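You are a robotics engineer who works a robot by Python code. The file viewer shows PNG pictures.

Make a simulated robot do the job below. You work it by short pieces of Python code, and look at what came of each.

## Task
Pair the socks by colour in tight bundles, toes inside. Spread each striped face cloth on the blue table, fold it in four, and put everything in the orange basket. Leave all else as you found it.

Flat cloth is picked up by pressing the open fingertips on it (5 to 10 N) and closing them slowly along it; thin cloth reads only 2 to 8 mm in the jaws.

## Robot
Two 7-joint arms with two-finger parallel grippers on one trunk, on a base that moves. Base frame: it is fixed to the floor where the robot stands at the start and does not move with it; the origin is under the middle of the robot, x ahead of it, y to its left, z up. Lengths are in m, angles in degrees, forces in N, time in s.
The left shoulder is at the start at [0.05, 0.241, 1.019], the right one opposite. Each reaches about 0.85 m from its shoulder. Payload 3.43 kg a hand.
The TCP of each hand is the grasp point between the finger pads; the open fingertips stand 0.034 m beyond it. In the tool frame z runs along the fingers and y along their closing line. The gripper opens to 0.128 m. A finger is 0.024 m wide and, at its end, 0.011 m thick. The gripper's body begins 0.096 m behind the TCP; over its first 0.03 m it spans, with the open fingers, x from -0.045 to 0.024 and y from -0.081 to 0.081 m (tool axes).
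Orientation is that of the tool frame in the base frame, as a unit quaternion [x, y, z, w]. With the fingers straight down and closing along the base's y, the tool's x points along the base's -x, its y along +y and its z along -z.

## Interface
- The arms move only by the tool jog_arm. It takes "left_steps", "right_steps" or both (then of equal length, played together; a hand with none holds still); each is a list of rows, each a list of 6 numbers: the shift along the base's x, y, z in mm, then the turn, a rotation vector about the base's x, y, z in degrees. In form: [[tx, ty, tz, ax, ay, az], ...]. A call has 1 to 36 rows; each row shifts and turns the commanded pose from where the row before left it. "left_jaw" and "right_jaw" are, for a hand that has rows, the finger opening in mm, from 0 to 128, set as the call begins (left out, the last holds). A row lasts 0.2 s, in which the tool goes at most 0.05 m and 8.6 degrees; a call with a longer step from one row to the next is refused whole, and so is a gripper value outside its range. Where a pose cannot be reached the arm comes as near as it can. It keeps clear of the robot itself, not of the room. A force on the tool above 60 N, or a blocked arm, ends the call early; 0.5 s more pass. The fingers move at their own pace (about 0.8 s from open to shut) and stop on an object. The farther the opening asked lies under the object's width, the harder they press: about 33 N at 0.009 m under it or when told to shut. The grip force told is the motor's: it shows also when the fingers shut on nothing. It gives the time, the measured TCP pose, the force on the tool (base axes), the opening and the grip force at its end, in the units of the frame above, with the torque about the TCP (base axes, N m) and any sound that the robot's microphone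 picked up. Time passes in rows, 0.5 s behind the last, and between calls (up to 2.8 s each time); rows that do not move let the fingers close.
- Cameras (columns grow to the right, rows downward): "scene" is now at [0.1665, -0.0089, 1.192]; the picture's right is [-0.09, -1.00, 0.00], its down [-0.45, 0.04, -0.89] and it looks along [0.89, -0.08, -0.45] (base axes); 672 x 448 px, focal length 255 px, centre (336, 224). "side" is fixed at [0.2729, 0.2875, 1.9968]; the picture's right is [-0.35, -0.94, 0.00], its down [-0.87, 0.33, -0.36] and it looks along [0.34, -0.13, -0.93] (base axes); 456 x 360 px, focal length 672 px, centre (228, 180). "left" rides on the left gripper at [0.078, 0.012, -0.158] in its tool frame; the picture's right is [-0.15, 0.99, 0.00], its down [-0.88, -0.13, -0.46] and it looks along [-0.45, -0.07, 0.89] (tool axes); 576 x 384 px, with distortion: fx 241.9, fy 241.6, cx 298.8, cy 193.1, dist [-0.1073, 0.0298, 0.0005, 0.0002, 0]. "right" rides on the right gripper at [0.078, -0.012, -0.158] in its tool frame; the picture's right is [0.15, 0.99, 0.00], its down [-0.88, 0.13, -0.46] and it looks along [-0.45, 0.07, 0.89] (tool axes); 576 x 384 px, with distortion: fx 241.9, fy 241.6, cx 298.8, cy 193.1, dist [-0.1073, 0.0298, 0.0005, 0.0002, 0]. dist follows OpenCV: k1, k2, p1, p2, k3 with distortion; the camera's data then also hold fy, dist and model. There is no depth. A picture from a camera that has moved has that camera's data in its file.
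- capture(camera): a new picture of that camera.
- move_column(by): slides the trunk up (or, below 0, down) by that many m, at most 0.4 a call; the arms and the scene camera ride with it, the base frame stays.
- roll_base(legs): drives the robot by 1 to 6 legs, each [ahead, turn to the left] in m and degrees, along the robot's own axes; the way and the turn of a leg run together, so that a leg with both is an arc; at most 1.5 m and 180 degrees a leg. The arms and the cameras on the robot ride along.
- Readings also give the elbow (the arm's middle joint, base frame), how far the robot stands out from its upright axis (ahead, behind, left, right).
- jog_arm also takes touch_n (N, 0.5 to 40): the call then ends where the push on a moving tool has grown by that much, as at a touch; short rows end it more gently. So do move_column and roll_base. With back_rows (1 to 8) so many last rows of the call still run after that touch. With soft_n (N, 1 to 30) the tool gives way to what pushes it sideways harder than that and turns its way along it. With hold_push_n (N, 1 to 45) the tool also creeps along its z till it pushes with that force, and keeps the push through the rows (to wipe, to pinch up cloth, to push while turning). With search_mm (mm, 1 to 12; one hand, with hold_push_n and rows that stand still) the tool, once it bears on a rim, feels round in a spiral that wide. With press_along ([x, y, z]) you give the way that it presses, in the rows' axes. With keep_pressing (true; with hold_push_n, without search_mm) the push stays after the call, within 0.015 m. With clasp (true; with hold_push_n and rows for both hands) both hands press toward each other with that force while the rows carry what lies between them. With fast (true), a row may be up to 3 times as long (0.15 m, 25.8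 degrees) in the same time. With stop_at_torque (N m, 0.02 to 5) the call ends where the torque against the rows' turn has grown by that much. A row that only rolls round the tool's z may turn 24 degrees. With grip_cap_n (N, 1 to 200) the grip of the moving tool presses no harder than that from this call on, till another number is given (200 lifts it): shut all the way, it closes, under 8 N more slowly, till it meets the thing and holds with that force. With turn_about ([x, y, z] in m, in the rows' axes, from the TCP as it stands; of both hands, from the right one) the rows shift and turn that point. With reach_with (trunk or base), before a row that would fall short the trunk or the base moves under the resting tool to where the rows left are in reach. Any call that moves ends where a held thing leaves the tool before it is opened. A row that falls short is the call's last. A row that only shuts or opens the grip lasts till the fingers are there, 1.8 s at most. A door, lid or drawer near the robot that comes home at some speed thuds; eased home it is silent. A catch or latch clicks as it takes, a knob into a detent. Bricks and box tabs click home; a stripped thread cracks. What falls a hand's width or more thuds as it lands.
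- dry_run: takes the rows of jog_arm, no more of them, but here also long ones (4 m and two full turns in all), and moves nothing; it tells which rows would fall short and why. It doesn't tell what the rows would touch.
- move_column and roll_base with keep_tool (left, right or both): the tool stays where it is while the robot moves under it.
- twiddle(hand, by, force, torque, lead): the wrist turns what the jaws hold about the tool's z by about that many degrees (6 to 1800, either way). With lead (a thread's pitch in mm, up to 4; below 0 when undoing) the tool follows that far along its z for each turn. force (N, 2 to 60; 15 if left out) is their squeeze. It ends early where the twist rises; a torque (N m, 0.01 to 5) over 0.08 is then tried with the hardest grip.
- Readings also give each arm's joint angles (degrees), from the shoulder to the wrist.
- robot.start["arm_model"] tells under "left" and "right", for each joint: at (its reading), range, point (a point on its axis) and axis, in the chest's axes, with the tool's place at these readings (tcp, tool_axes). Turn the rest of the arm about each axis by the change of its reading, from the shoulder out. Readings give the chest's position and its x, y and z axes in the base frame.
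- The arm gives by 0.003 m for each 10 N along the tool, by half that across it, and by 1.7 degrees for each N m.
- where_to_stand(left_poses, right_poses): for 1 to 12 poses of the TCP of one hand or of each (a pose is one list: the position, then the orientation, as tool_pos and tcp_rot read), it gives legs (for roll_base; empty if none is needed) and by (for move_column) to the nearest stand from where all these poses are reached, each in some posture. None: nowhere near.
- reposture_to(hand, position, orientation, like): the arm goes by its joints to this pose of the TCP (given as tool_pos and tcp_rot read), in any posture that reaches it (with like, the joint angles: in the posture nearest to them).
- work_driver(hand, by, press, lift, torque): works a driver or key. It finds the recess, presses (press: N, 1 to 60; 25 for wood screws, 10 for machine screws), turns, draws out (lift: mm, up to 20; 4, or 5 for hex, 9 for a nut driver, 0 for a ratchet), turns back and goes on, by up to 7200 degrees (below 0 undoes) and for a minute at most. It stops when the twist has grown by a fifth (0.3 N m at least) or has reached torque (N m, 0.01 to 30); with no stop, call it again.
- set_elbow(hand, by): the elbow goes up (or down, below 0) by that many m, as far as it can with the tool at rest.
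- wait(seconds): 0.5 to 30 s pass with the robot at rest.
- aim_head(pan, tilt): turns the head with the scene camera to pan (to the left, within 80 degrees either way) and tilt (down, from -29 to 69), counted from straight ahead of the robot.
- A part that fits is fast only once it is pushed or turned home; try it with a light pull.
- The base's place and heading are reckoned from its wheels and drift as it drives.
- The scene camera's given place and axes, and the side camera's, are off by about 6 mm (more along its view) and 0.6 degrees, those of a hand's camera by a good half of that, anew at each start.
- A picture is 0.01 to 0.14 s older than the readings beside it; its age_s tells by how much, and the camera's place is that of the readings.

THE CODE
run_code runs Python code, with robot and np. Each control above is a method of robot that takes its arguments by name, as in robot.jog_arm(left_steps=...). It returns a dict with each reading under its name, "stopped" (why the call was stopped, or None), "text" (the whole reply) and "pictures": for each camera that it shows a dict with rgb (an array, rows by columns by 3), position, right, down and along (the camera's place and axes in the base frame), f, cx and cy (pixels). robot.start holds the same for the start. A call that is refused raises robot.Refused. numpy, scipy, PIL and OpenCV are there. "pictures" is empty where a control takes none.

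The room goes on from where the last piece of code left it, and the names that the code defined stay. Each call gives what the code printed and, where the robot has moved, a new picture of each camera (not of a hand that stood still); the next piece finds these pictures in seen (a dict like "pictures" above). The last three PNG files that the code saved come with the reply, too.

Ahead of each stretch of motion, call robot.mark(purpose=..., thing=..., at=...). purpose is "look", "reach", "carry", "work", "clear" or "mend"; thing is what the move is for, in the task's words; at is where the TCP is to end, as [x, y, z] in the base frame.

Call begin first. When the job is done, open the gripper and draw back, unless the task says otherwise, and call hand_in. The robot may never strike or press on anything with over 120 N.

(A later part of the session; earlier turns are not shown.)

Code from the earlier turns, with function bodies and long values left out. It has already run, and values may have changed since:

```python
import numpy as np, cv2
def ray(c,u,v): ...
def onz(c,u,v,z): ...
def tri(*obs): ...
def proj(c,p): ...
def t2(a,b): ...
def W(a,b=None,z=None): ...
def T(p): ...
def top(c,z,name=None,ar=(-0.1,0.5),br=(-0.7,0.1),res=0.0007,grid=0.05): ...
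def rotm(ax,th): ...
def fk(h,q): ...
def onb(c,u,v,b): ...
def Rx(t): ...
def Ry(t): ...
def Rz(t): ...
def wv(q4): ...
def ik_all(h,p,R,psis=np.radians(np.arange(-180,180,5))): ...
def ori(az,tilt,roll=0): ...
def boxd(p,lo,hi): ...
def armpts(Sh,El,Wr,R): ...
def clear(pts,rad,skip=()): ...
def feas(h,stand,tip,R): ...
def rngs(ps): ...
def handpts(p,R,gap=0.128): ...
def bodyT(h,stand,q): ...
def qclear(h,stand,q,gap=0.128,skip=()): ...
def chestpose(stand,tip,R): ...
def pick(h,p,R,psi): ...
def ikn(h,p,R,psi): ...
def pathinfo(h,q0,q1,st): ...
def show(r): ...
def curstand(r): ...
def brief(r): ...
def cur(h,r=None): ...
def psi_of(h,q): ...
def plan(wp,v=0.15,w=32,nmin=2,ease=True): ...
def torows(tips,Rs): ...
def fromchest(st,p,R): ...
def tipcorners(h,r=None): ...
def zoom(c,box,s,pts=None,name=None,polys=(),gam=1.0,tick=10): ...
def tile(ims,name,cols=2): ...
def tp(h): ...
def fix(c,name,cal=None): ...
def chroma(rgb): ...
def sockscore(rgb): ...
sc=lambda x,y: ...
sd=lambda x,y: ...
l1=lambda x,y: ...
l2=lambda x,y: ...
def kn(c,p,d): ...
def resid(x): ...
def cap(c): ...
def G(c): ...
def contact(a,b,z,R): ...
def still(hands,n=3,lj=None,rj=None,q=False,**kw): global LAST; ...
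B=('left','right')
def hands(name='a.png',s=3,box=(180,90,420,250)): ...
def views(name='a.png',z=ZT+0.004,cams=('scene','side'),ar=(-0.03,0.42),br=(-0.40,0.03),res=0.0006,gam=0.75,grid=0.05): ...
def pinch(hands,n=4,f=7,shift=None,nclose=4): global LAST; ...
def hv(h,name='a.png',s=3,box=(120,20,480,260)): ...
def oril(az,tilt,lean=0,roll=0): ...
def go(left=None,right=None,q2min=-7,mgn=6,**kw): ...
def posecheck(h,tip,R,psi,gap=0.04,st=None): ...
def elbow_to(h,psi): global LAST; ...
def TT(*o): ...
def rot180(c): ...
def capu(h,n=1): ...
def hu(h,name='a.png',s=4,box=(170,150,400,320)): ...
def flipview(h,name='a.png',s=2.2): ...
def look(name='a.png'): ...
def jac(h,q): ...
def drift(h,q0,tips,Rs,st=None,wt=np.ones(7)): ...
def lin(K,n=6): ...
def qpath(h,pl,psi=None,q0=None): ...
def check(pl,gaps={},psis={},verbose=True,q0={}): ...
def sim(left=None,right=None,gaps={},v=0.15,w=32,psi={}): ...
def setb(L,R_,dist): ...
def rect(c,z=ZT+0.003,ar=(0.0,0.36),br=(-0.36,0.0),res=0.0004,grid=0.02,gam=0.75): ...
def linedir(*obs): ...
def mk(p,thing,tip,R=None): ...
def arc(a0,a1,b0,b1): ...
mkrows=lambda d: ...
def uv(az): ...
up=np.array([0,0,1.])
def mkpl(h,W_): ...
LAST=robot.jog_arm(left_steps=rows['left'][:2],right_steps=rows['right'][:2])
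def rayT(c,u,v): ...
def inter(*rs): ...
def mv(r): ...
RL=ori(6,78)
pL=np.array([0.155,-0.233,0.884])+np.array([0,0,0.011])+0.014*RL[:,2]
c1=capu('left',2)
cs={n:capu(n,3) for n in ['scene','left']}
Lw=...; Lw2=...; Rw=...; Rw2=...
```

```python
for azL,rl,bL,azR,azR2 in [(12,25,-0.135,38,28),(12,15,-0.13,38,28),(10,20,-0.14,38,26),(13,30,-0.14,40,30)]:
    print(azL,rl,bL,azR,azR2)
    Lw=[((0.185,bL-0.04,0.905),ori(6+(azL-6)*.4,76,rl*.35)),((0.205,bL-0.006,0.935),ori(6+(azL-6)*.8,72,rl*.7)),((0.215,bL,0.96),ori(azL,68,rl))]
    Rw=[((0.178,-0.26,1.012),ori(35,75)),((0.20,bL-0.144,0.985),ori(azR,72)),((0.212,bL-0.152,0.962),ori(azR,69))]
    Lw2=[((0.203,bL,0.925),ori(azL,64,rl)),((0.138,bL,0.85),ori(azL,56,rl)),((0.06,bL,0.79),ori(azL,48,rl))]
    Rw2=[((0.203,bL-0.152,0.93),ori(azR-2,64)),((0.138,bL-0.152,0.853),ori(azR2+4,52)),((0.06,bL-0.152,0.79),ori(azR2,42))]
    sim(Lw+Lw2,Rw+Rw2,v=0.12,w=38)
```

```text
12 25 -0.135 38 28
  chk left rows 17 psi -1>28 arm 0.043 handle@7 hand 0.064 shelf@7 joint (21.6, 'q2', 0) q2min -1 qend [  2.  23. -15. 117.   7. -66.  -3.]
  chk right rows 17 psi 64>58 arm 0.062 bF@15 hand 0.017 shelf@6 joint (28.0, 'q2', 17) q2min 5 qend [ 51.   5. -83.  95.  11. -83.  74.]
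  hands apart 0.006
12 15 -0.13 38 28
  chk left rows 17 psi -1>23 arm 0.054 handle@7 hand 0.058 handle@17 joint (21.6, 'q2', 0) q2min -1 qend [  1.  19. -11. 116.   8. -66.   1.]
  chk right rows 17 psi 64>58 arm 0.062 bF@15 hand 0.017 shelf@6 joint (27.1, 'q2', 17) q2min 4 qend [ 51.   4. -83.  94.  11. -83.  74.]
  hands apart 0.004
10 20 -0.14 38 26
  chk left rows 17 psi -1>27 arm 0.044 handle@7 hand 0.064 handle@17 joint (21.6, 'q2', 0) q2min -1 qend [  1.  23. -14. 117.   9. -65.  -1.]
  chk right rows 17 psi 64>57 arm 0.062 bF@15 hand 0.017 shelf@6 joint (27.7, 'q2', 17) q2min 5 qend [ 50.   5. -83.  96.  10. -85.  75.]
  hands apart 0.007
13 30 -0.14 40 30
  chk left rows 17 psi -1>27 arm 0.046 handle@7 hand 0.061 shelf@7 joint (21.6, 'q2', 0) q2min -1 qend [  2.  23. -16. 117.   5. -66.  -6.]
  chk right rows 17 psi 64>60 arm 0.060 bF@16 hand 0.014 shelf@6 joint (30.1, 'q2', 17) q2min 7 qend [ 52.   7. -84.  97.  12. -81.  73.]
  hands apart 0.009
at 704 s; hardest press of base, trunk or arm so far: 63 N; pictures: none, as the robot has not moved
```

```python
def apart(pl,gaps={}):
    out=[]
    for i in range(len(next(iter(pl.values()))[0])):
        PP=[]
        for h in B:
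            t,R=(pl[h][0][i],pl[h][1][i]) if h in pl else cur(h);g=gaps.get(h);g=LAST[h+'_finger_gap'] if g is None else g/1000
            hp,hr=handpts(t-0.034*R[:,2],R,g);PP.append((np.vstack([hp,t-0.27*R[:,2],t-0.21*R[:,2]]),np.r_[hr,0.055,0.045]))
        D=np.linalg.norm(PP[0][0][:,None]-PP[1][0][None],axis=2)-PP[0][1][:,None]-PP[1][1][None]
        out.append((round(float(D.min()),3),)+tuple(int(x) for x in np.unravel_index(D.argmin(),D.shape)))
    return out
pl=plan({'left':Lw+Lw2,'right':Rw+Rw2},0.12,38);print(apart(pl))
```

```text
[(0.029, 7, 18), (0.035, 7, 18), (0.048, 7, 18), (0.049, 7, 16), (0.041, 7, 16), (0.047, 7, 16), (0.05, 7, 10), (0.043, 7, 10), (0.04, 7, 10), (0.036, 7, 10), (0.032, 7, 10), (0.028, 7, 10), (0.024, 7, 10), (0.02, 7, 10), (0.016, 7, 10), (0.013, 7, 10), (0.01, 7, 10), (0.009, 7, 10)]
at 704 s; hardest press of base, trunk or arm so far: 63 N; pictures: none, as the robot has not moved
```

```python
azL,rl,bL,azR=13,25,-0.135,37
Lw=[((0.185,bL-0.04,0.905),ori(9,76,9)),((0.205,bL-0.006,0.935),ori(12,72,18)),((0.215,bL,0.96),ori(azL,68,rl))]
Rw=[((0.176,-0.26,1.010),ori(35,75)),((0.198,bL-0.143,0.982),ori(azR,72)),((0.212,bL-0.150,0.96),ori(azR,69))]
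mk('work','brown face cloth',*Lw[-1])
go(left=Lw,right=Rw,v=0.11,w=36,hold=1)
cs={n:capu(n,4) for n in ['scene','side','right','left']}
tile([zoom(cs['scene'],(290,130,430,270),5.5,tick=10,gam=0.7),zoom(cs['right'],(60,170,420,384),2.6,tick=20,gam=0.6),zoom(cs['side'],(110,60,270,190),5.5,tick=10,gam=0.7),zoom(cs['left'],(230,100,576,384),2.6,tick=20,gam=0.6)],'y.png',2)
```

```text
chk left rows 8 psi -1>19 arm 0.051 handle@8 hand 0.064 shelf@8 joint (21.6, 'q2', 0) q2min -1 qend [ 27.  12. -17. 103.  -1. -60.  -5.]
  chk right rows 8 psi 64>67 arm 0.071 shelf@8 hand 0.022 shelf@7 joint (32.4, 'q2', 0) q2min 9 qend [ 62.  19. -76.  97.   4. -58.  67.]
  hands apart 0.029
t 705.9 stopped None stand [-0.403 -0.505 15.12   1.168]
  left tip [ 0.2147 -0.1395  0.9588] az/tilt [12.8 67.6] F [ 0.2 -5.1  1. ] gap 0.0031 grip 27.8 q [26.9, 12.0, -17.5, 103.6, -0.6, -60.7, -5.0] elb [-0.284 -0.162  0.905]
  right tip [ 0.211  -0.2812  0.9631] az/tilt [37.5 69.5] F [0.5 9.8 1.1] gap 0.0112 grip 20.6 q [61.5, 18.6, -75.9, 97.2, 3.6, -57.3, 67.3] elb [-0.014 -0.734  1.029]
   left joints allow a turn about the tool's z of [280.0, -70.0]
   right joints allow a turn about the tool's z of [150.0, -310.0]
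   hardest press of base, trunk or arm so far 63 N
   stops so far 2
  psi [19, 67]
at 707 s; hardest press of base, trunk or arm so far: 63 N; pictures: scene, right, left, side, y.png
```

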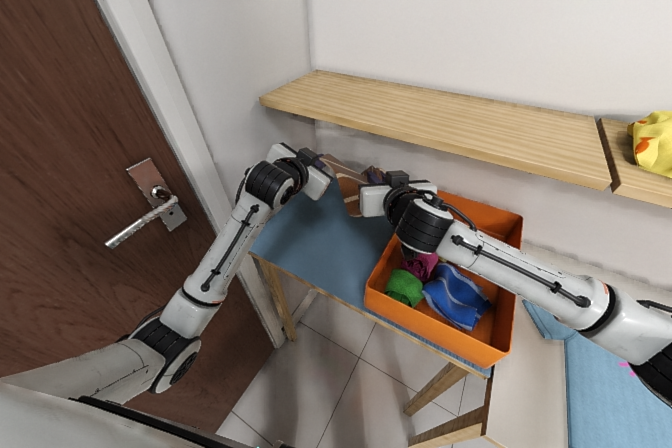

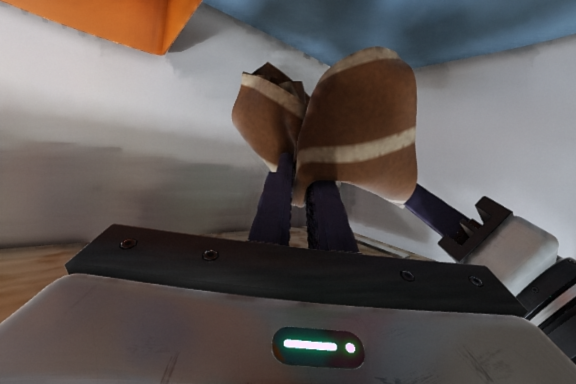

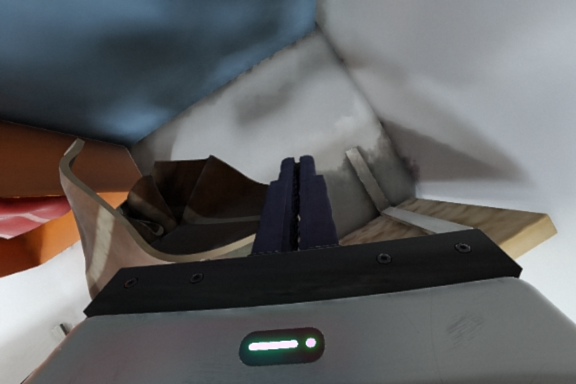

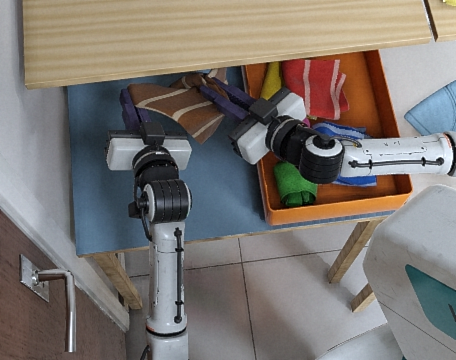

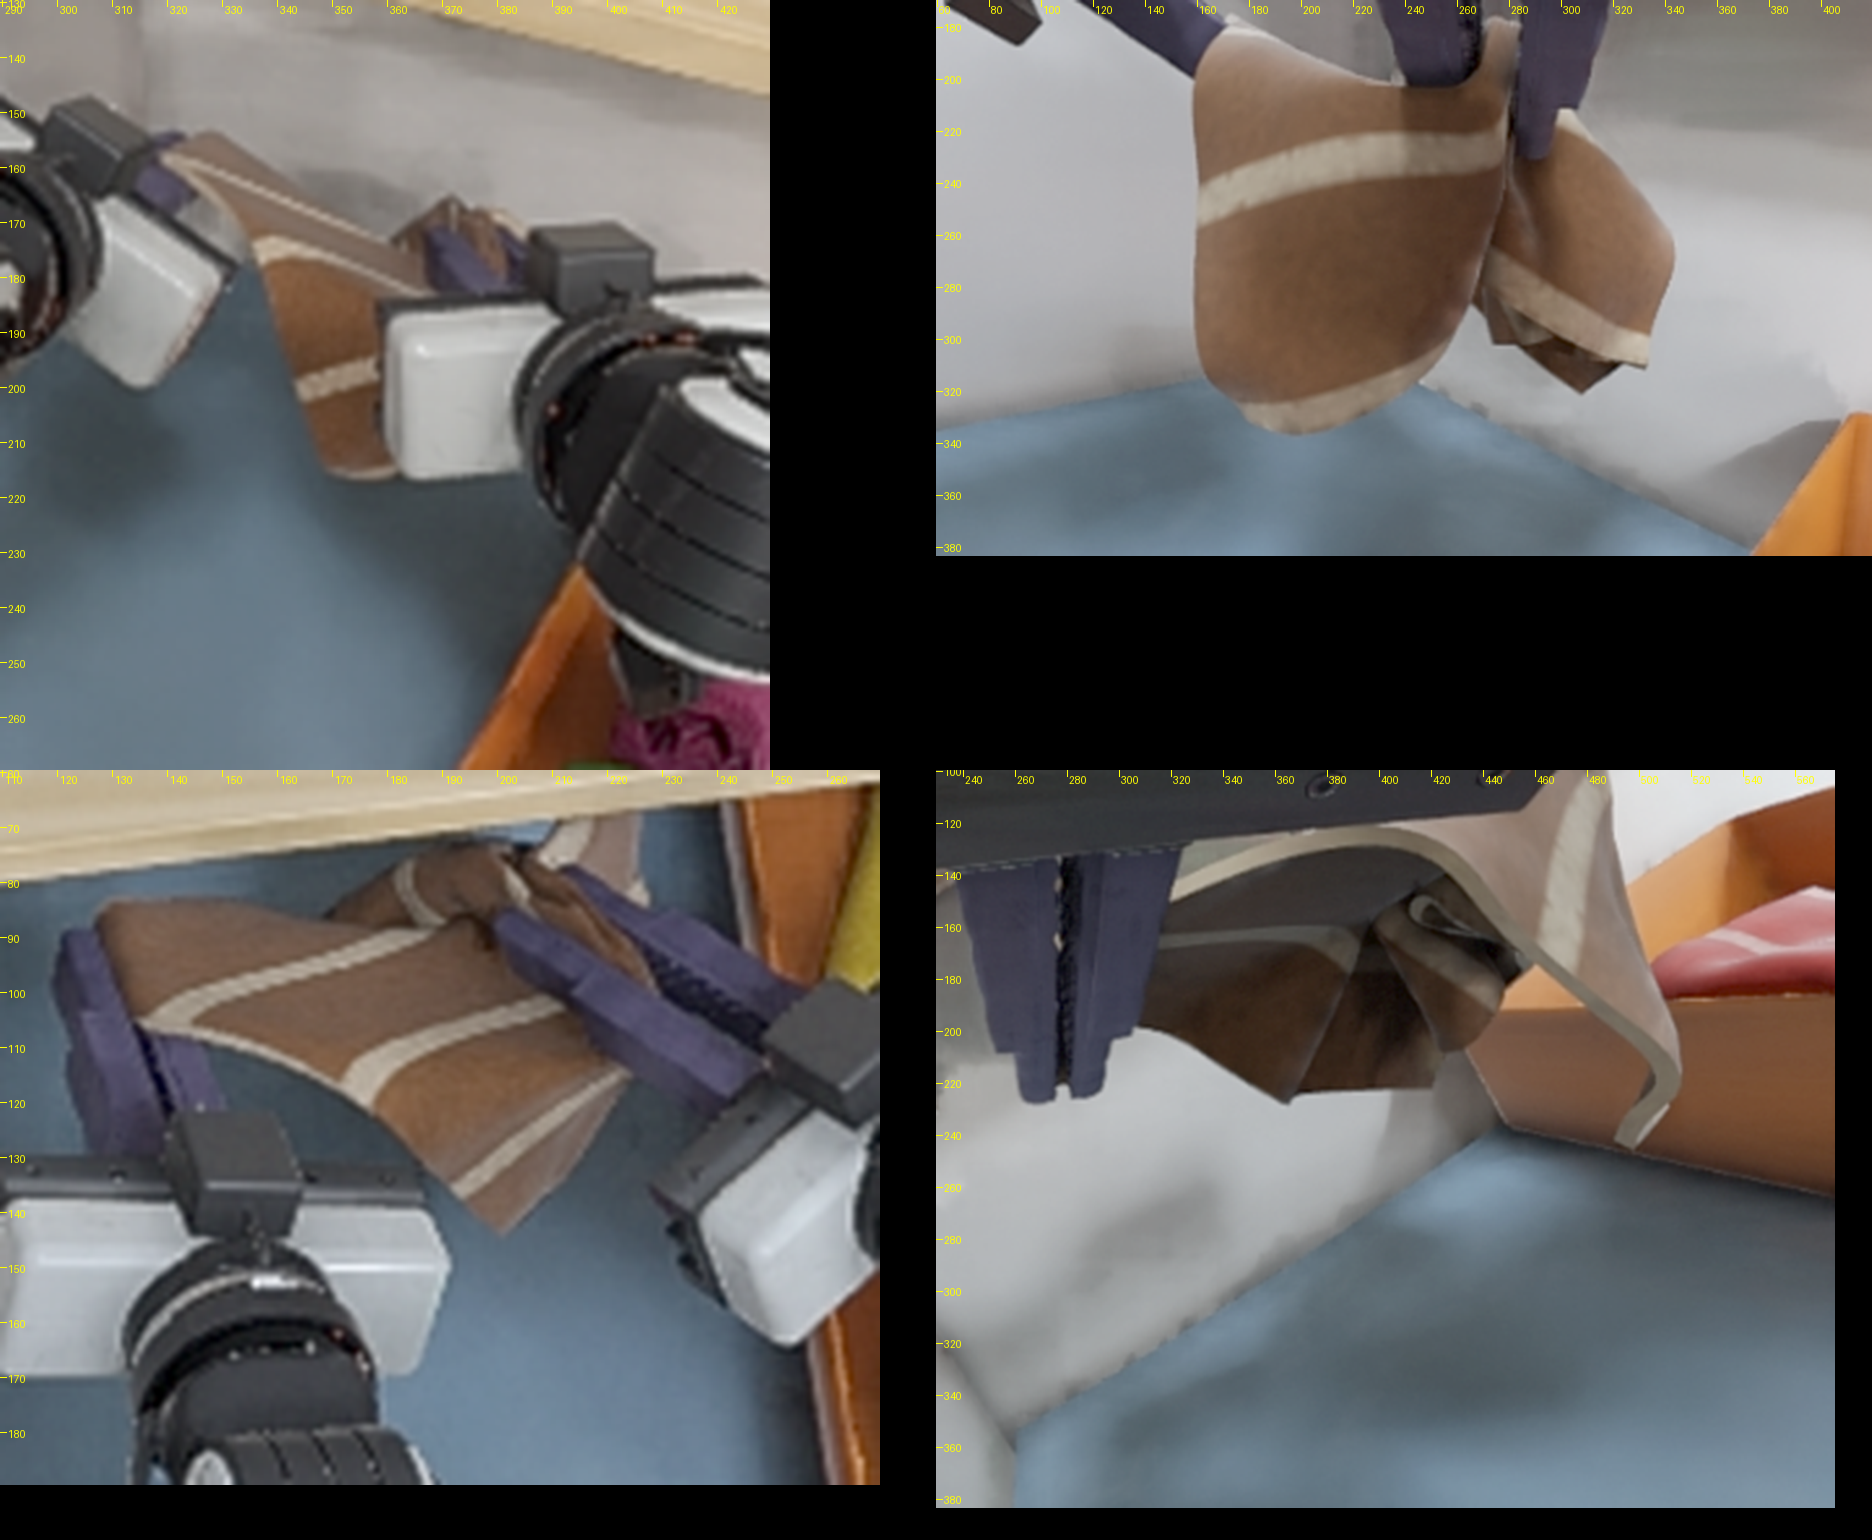

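```python
S,Rr,Sd,Lf=cs['scene'],cs['right'],cs['side'],cs['left']
for l in [(365,227),(420,221),(447,185)]:
    for r in [(272,301),(307,320),(333,310)]:
        p,e=TT((Lf,*l),(Rr,*r))
        if e[0]<0.006: print(l,r,p,e)
print('stripe3',TT((Lf,470,175),(Sd,194,137),(S,344,200),(Rr,160,250)))
print('stripe3',TT((Lf,470,175),(Sd,194,137),(S,344,200)))
print('bend',TT((Lf,512,215),(Sd,201,143)),TT((Lf,512,215),(S,348,215)),TT((Lf,512,215),(Rr,162,315)))
for r in [(178,326),(200,336),(230,322),(250,305)]: print('D?',r,TT((Lf,497,244),(Rr,*r)))
tile([zoom(Lf,(330,120,540,270),4.5,tick=10,gam=0.45),zoom(Rr,(140,230,360,350),4.3,tick=10,gam=0.5)],'y.png',2)
```

```text
(420, 221) (272, 301) [ 0.2439 -0.2603  0.8763] [0.0012, 0.0012]
(420, 221) (307, 320) [ 0.2826 -0.2802  0.8576] [0.0011, 0.0011]
(447, 185) (272, 301) [ 0.2134 -0.2861  0.8961] [0.005, 0.005]
(447, 185) (333, 310) [ 0.2609 -0.3178  0.8844] [0.0003, 0.0003]
stripe3 (array([ 0.1334, -0.2449,  0.9273]), [0.0009, 0.0017, 0.0019, 0.0019])
stripe3 (array([ 0.1342, -0.2451,  0.9274]), [0.0009, 0.0016, 0.0015])
bend (array([ 0.1364, -0.2578,  0.8922]), [0.0002, 0.0002]) (array([ 0.1335, -0.2569,  0.8914]), [0.0024, 0.0024]) (array([ 0.1349, -0.2586,  0.8889]), [0.0038, 0.0038])
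D? (178, 326) (array([ 0.1504, -0.2517,  0.8724]), [0.0008, 0.0008])
D? (200, 336) (array([ 0.1634, -0.2612,  0.8646]), [0.0004, 0.0004])
D? (230, 322) (array([ 0.1786, -0.269 ,  0.8657]), [0.0101, 0.0101])
D? (250, 305) (array([ 0.1871, -0.2739,  0.8709]), [0.0194, 0.0194])
at 707 s; hardest press of base, trunk or arm so far: 63 N; pictures: y.png
```

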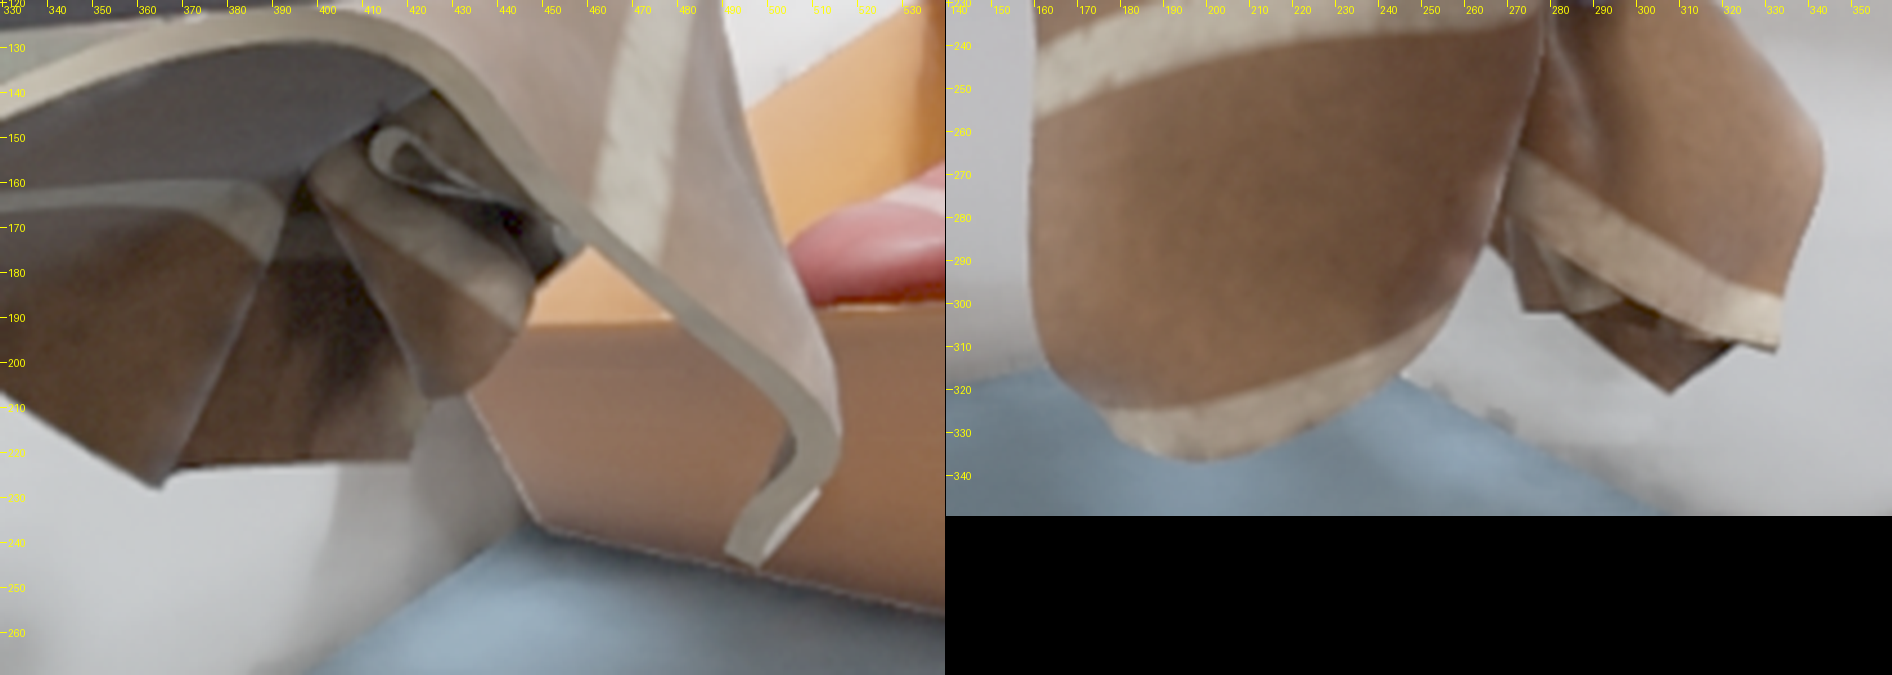

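```python
Lw=[((0.245,-0.138,0.905),ori(13,66,25)),((0.238,-0.138,0.862),ori(13,64,25)),((0.175,-0.138,0.835),ori(13,60,25)),((0.11,-0.138,0.81),ori(13,57,25)),((0.055,-0.138,0.79),ori(13,55,25))]
Rw=[((0.243,-0.279,0.905),ori(39,65)),((0.236,-0.279,0.864),ori(42,60)),((0.175,-0.279,0.837),ori(48,50)),((0.11,-0.279,0.812),ori(53,43)),((0.055,-0.279,0.792),ori(56,38))]
go(left=Lw,right=Rw,v=0.11,dry=True);
```

```text
left q2 min 9.6 margins [ 61.  33. 128.  26. 161.  54. 167.]
  chk left rows 15 psi 19>25 arm 0.053 handle@0 hand 0.049 shelf@2 joint (25.9, 'q4', 15) q2min 10 qend [ -5.  21. -14. 118.  -0. -55.  -1.]
  chk right rows 15 psi 67>76 arm 0.055 bF@15 hand 0.021 bL@15 joint (38.4, 'q2', 15) q2min 15 qend [ 64.  15. -91.  98.  35. -60.  51.]
  hands apart 0.030
  dry: every row is in reach
at 707 s; hardest press of base, trunk or arm so far: 63 N; pictures: scene, side
```

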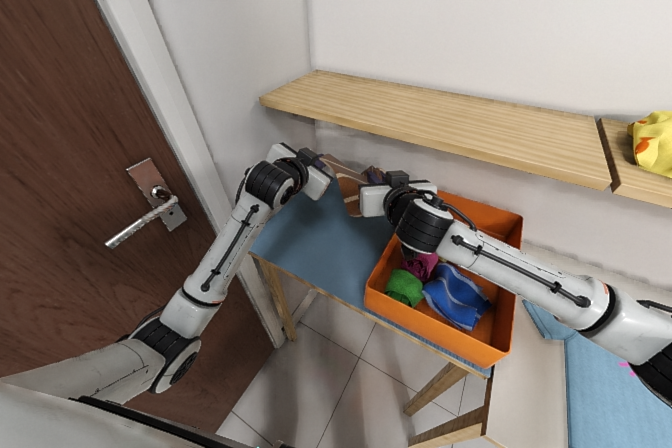

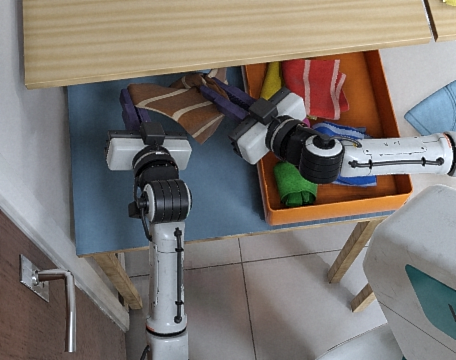

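```python
Lw=[((0.245,-0.138,0.905),ori(13,66,25)),((0.238,-0.138,0.864),ori(13,64,25)),((0.175,-0.138,0.838),ori(13,60,25)),((0.11,-0.138,0.817),ori(13,57,25)),((0.052,-0.138,0.795),ori(13,55,25))]
Rw=[((0.243,-0.279,0.908),ori(39,65)),((0.236,-0.279,0.872),ori(42,59)),((0.175,-0.278,0.848),ori(47,52)),((0.11,-0.278,0.826),ori(51,48)),((0.052,-0.278,0.802),ori(53,46))]
pl=sim(Lw,Rw,v=0.11);wst=check(pl,verbose=False)
if min(wst.values())>0.012:
    mk('work','brown face cloth',*Lw[-1])
    go(left=Lw,right=Rw,v=0.11,quiet=True);brief(LAST)
    cs={n:capu(n,4) for n in ['scene','side','right','left']}
    tile([zoom(cs['scene'],(270,170,410,300),5.5,tick=10,gam=0.7),zoom(cs['right'],(60,140,420,340),2.6,tick=20,gam=0.6),rect(cs['side'],z=0.768,ar=(0,0.28),br=(-0.36,-0.08),res=0.00035),zoom(cs['left'],(230,100,576,300),2.6,tick=20,gam=0.6)],'y.png',2)
```

```text
chk left rows 15 psi 19>25 arm 0.053 handle@0 hand 0.049 shelf@2 joint (24.7, 'q4', 15) q2min 10 qend [ -5.  21. -13. 119.   0. -56.  -1.]
  chk right rows 15 psi 67>71 arm 0.053 bF@15 hand 0.017 bL@15 joint (40.1, 'q2', 5) q2min 17 qend [ 58.  18. -89. 103.  20. -60.  59.]
  hands apart 0.030
t 710.4 stopped None stand [-0.403 -0.505 15.12   1.169]
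  left tip [ 0.052  -0.1397  0.7939] az/tilt [12.9 55.1] F [ 1.1 -9.9 -1.3] gap 0.0031 grip 28.3 q [-5.7, 20.8, -13.3, 119.1, -0.3, -55.5, -1.4] elb [-0.455 -0.159  0.877]
  right tip [ 0.0527 -0.2764  0.803 ] az/tilt [52.6 46.5] F [ 1.4 13.9  1.8] gap 0.0112 grip 20.1 q [58.0, 17.4, -89.5, 102.9, 19.3, -59.7, 59.7] elb [-0.026 -0.729  1.009]
   left joints allow a turn about the tool's z of [270.0, -60.0]
   right joints allow a turn about the tool's z of [150.0, -300.0]
   hardest press of base, trunk or arm so far 63 N
   stops so far 2
at 710 s; hardest press of base, trunk or arm so far: 63 N; pictures: scene, right, left, side, y.png
```

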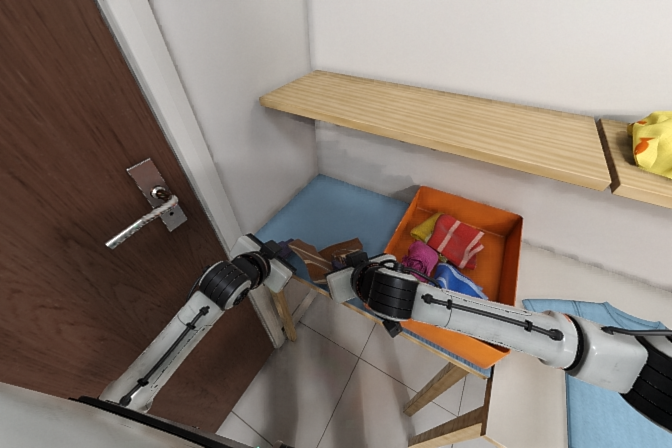

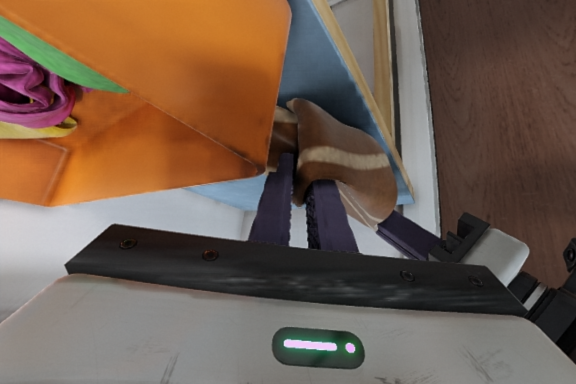

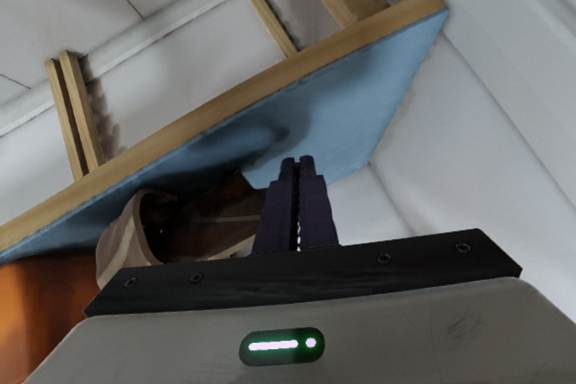

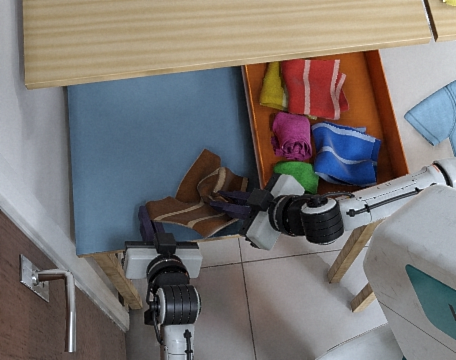

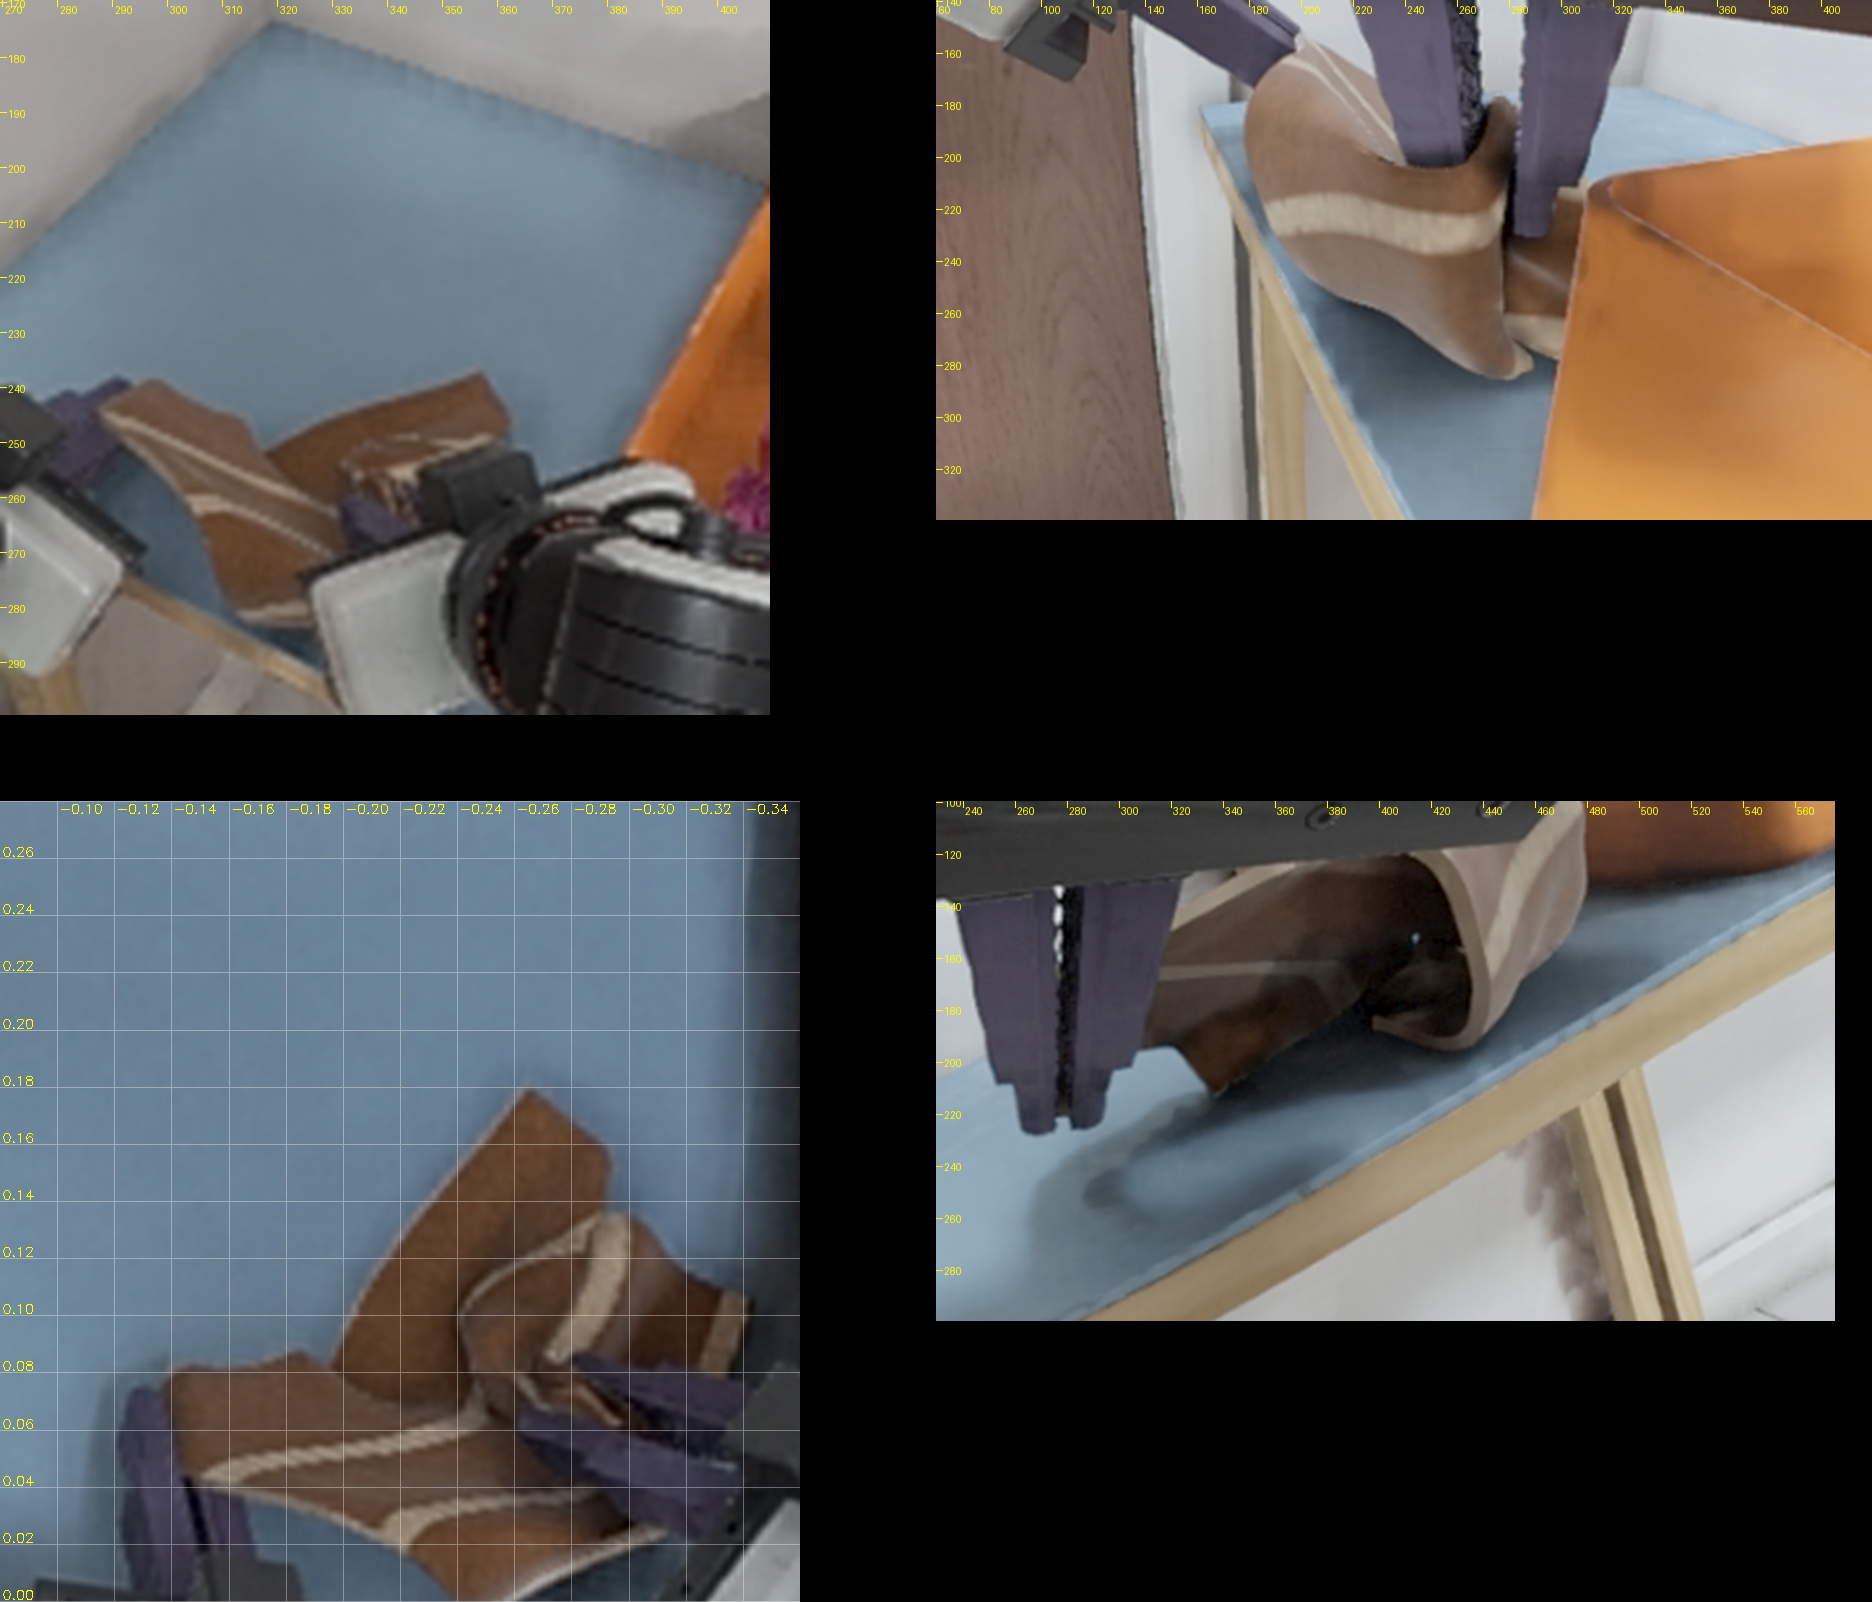

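```python
CR=np.array([0.179,-0.265,0.7635]);RR=ori(46,30);u,v=uv(50);pR=contact(*(CR-0.011*u+0.006*v),RR);print(pR)
Rw=[((0.047,-0.283,0.835),ori(53,44)),((0.06,-0.283,0.868),ori(52,41)),((0.125,-0.275,0.858),ori(49,35)),(pR+np.array([-0.004,-0.004,0.042]),RR)]
pl=sim(None,Rw+[(pR,RR)],gaps={'right':46},v=0.13);wst=check(pl,{'right':46},verbose=False)
if min(wst.values())>0.005:
    mk('reach','brown face cloth',pR,RR)
    still(['right'],3,rj=44,q=True)
    go(right=Rw,v=0.13,quiet=True);brief(LAST)
    cs={n:capu(n,4) for n in ['scene','side','right','left']}
    tile([zoom(cs['scene'],(270,170,410,300),5.5,tick=10,gam=0.7),zoom(cs['right'],(100,170,400,384),2.9,tick=20,gam=0.6,pts=[W(CR)]),rect(cs['right'],z=0.764,ar=(0.06,0.24),br=(-0.36,-0.18),res=0.00025),zoom(cs['left'],(230,100,576,300),2.6,tick=20,gam=0.6)],'y.png',2)
```

```text
[ 0.1736 -0.263   0.7687]
  chk right rows 11 psi 71>74 arm 0.051 bL@11 hand 0.011 bL@0 joint (24.8, 'q2', 11) q2min 2 qend [ 67.   2. -84.  61.  51. -57.  34.]
  hands apart 0.041
t 714.2 stopped None stand [-0.403 -0.505 15.12   1.169]
  left tip [ 0.0522 -0.1336  0.796 ] az/tilt [13.5 55.5] F [-0.4  1.6  1.1] gap 0.0031 grip 27.1 q [-5.7, 21.0, -12.7, 119.1, -0.2, -55.3, -1.2] elb [-0.455 -0.158  0.877]
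  right tip [ 0.1694 -0.2729  0.8063] az/tilt [45.  29.1] F [-0.7 -0.4 -1.2] gap 0.0442 grip 0.0 q [69.2, 4.3, -81.7, 67.1, 51.7, -63.5, 34.6] elb [-0.009 -0.653  1.061]
   right joints allow a turn about the tool's z of [160.0, -220.0]
   hardest press of base, trunk or arm so far 63 N
   stops so far 2
at 714 s; hardest press of base, trunk or arm so far: 63 N; pictures: scene, right, left, side, y.png
```

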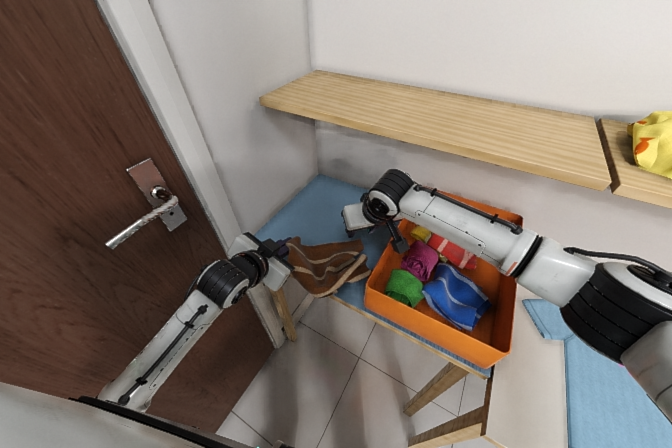

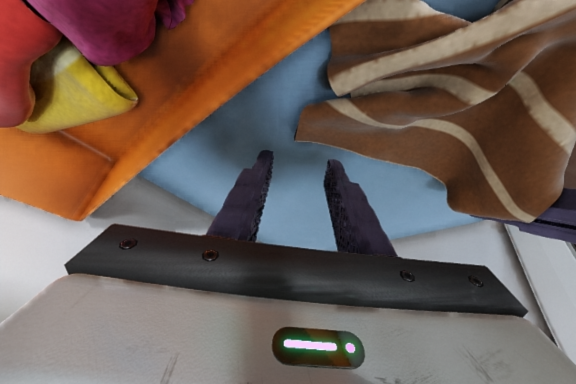

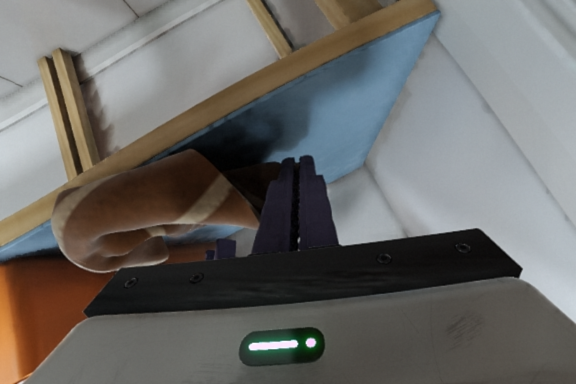

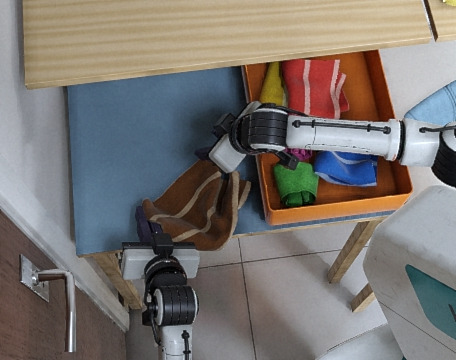

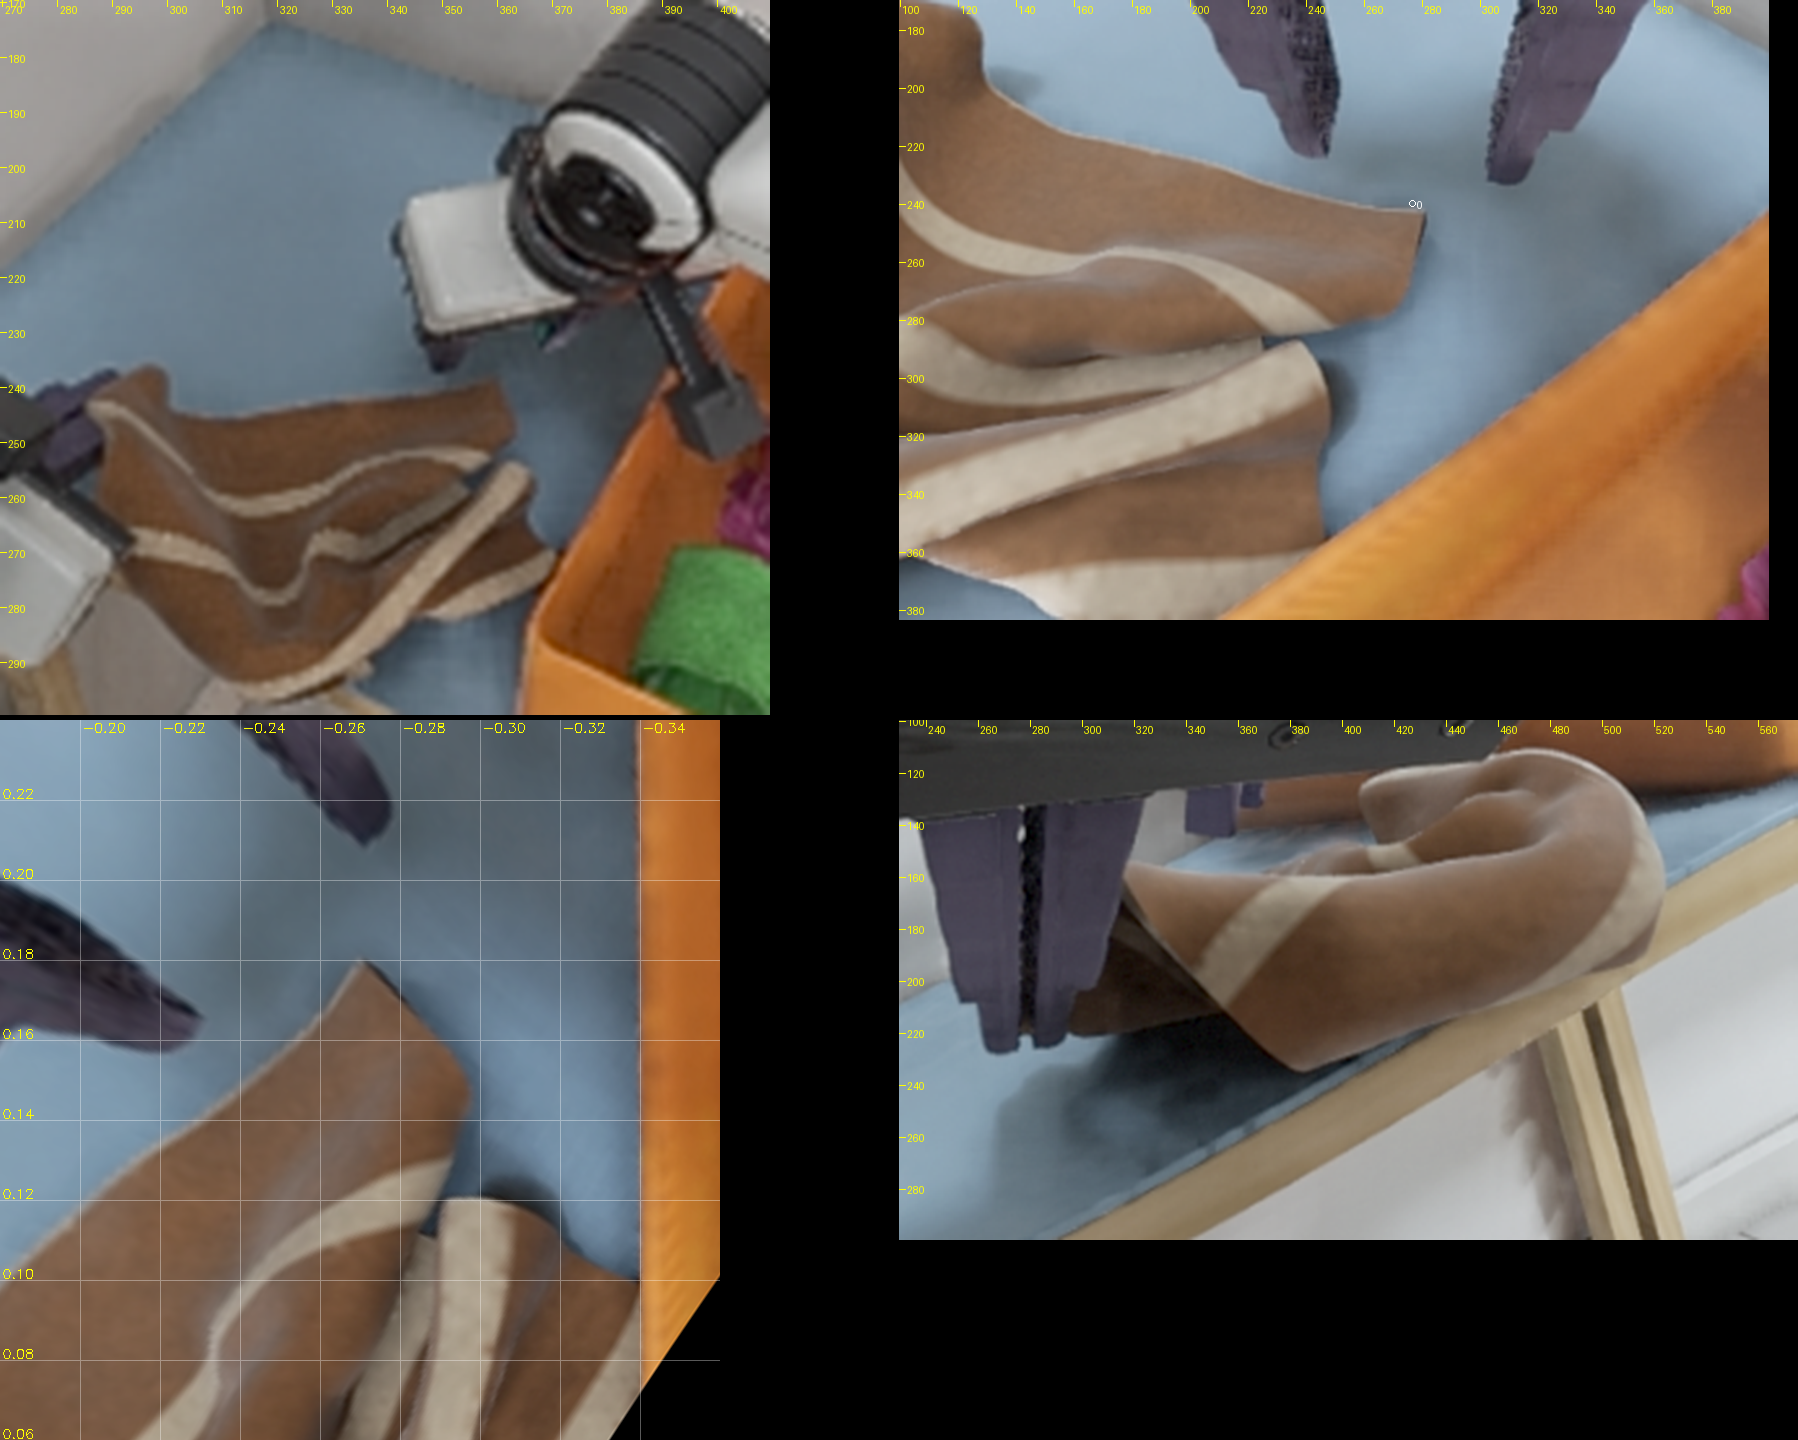

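```python
print(TT((cs['right'],280,243),(cs['scene'],360,239)))
CR=np.array([0.178,-0.271,0.7635]);RR=ori(42,30);u,v=uv(41);pR=contact(*(CR-0.012*u+0.006*v),RR);print(pR)
go(right=[(pR+0.012*up,RR),(pR,RR)],rj=28,v=0.06,quiet=True)
pinch(['right'],n=3,f=7,shift={'right':0.011*RR[:,1]},nclose=6)
cs={n:capu(n,3) for n in ['right']}
zoom(cs['right'],(160,160,400,340),3.5,tick=20,gam=0.7,name='y.png');
```

```text
(array([ 0.1724, -0.2777,  0.774 ]), [0.0001, 0.0001])
[ 0.1718 -0.2683  0.7687]
pressed [('right', array([ 0.172 , -0.2682,  0.7686]), 5.4)]
t 718.8 stopped None stand [-0.404 -0.506 15.126  1.168]
  left tip [ 0.0518 -0.1337  0.7961] az/tilt [13.5 55.5] F [-1.   1.4  0.5] gap 0.0031 grip 27.5 q [-5.7, 21.1, -12.7, 119.2, -0.2, -55.4, -1.2] elb [-0.455 -0.158  0.877]
  right tip [ 0.1659 -0.2599  0.7684] az/tilt [41.9 30.1] F [1.2 0.4 6.7] gap 0.0034 grip 23.6 q [66.0, 0.5, -84.1, 61.6, 47.0, -59.4, 40.8] elb [-0.022 -0.634  1.044]
   right joints allow a turn about the tool's z of [160.0, -230.0]
   hardest press of base, trunk or arm so far 63 N
   stops so far 2
at 719 s; hardest press of base, trunk or arm so far: 63 N; pictures: scene, right, side, y.png
```

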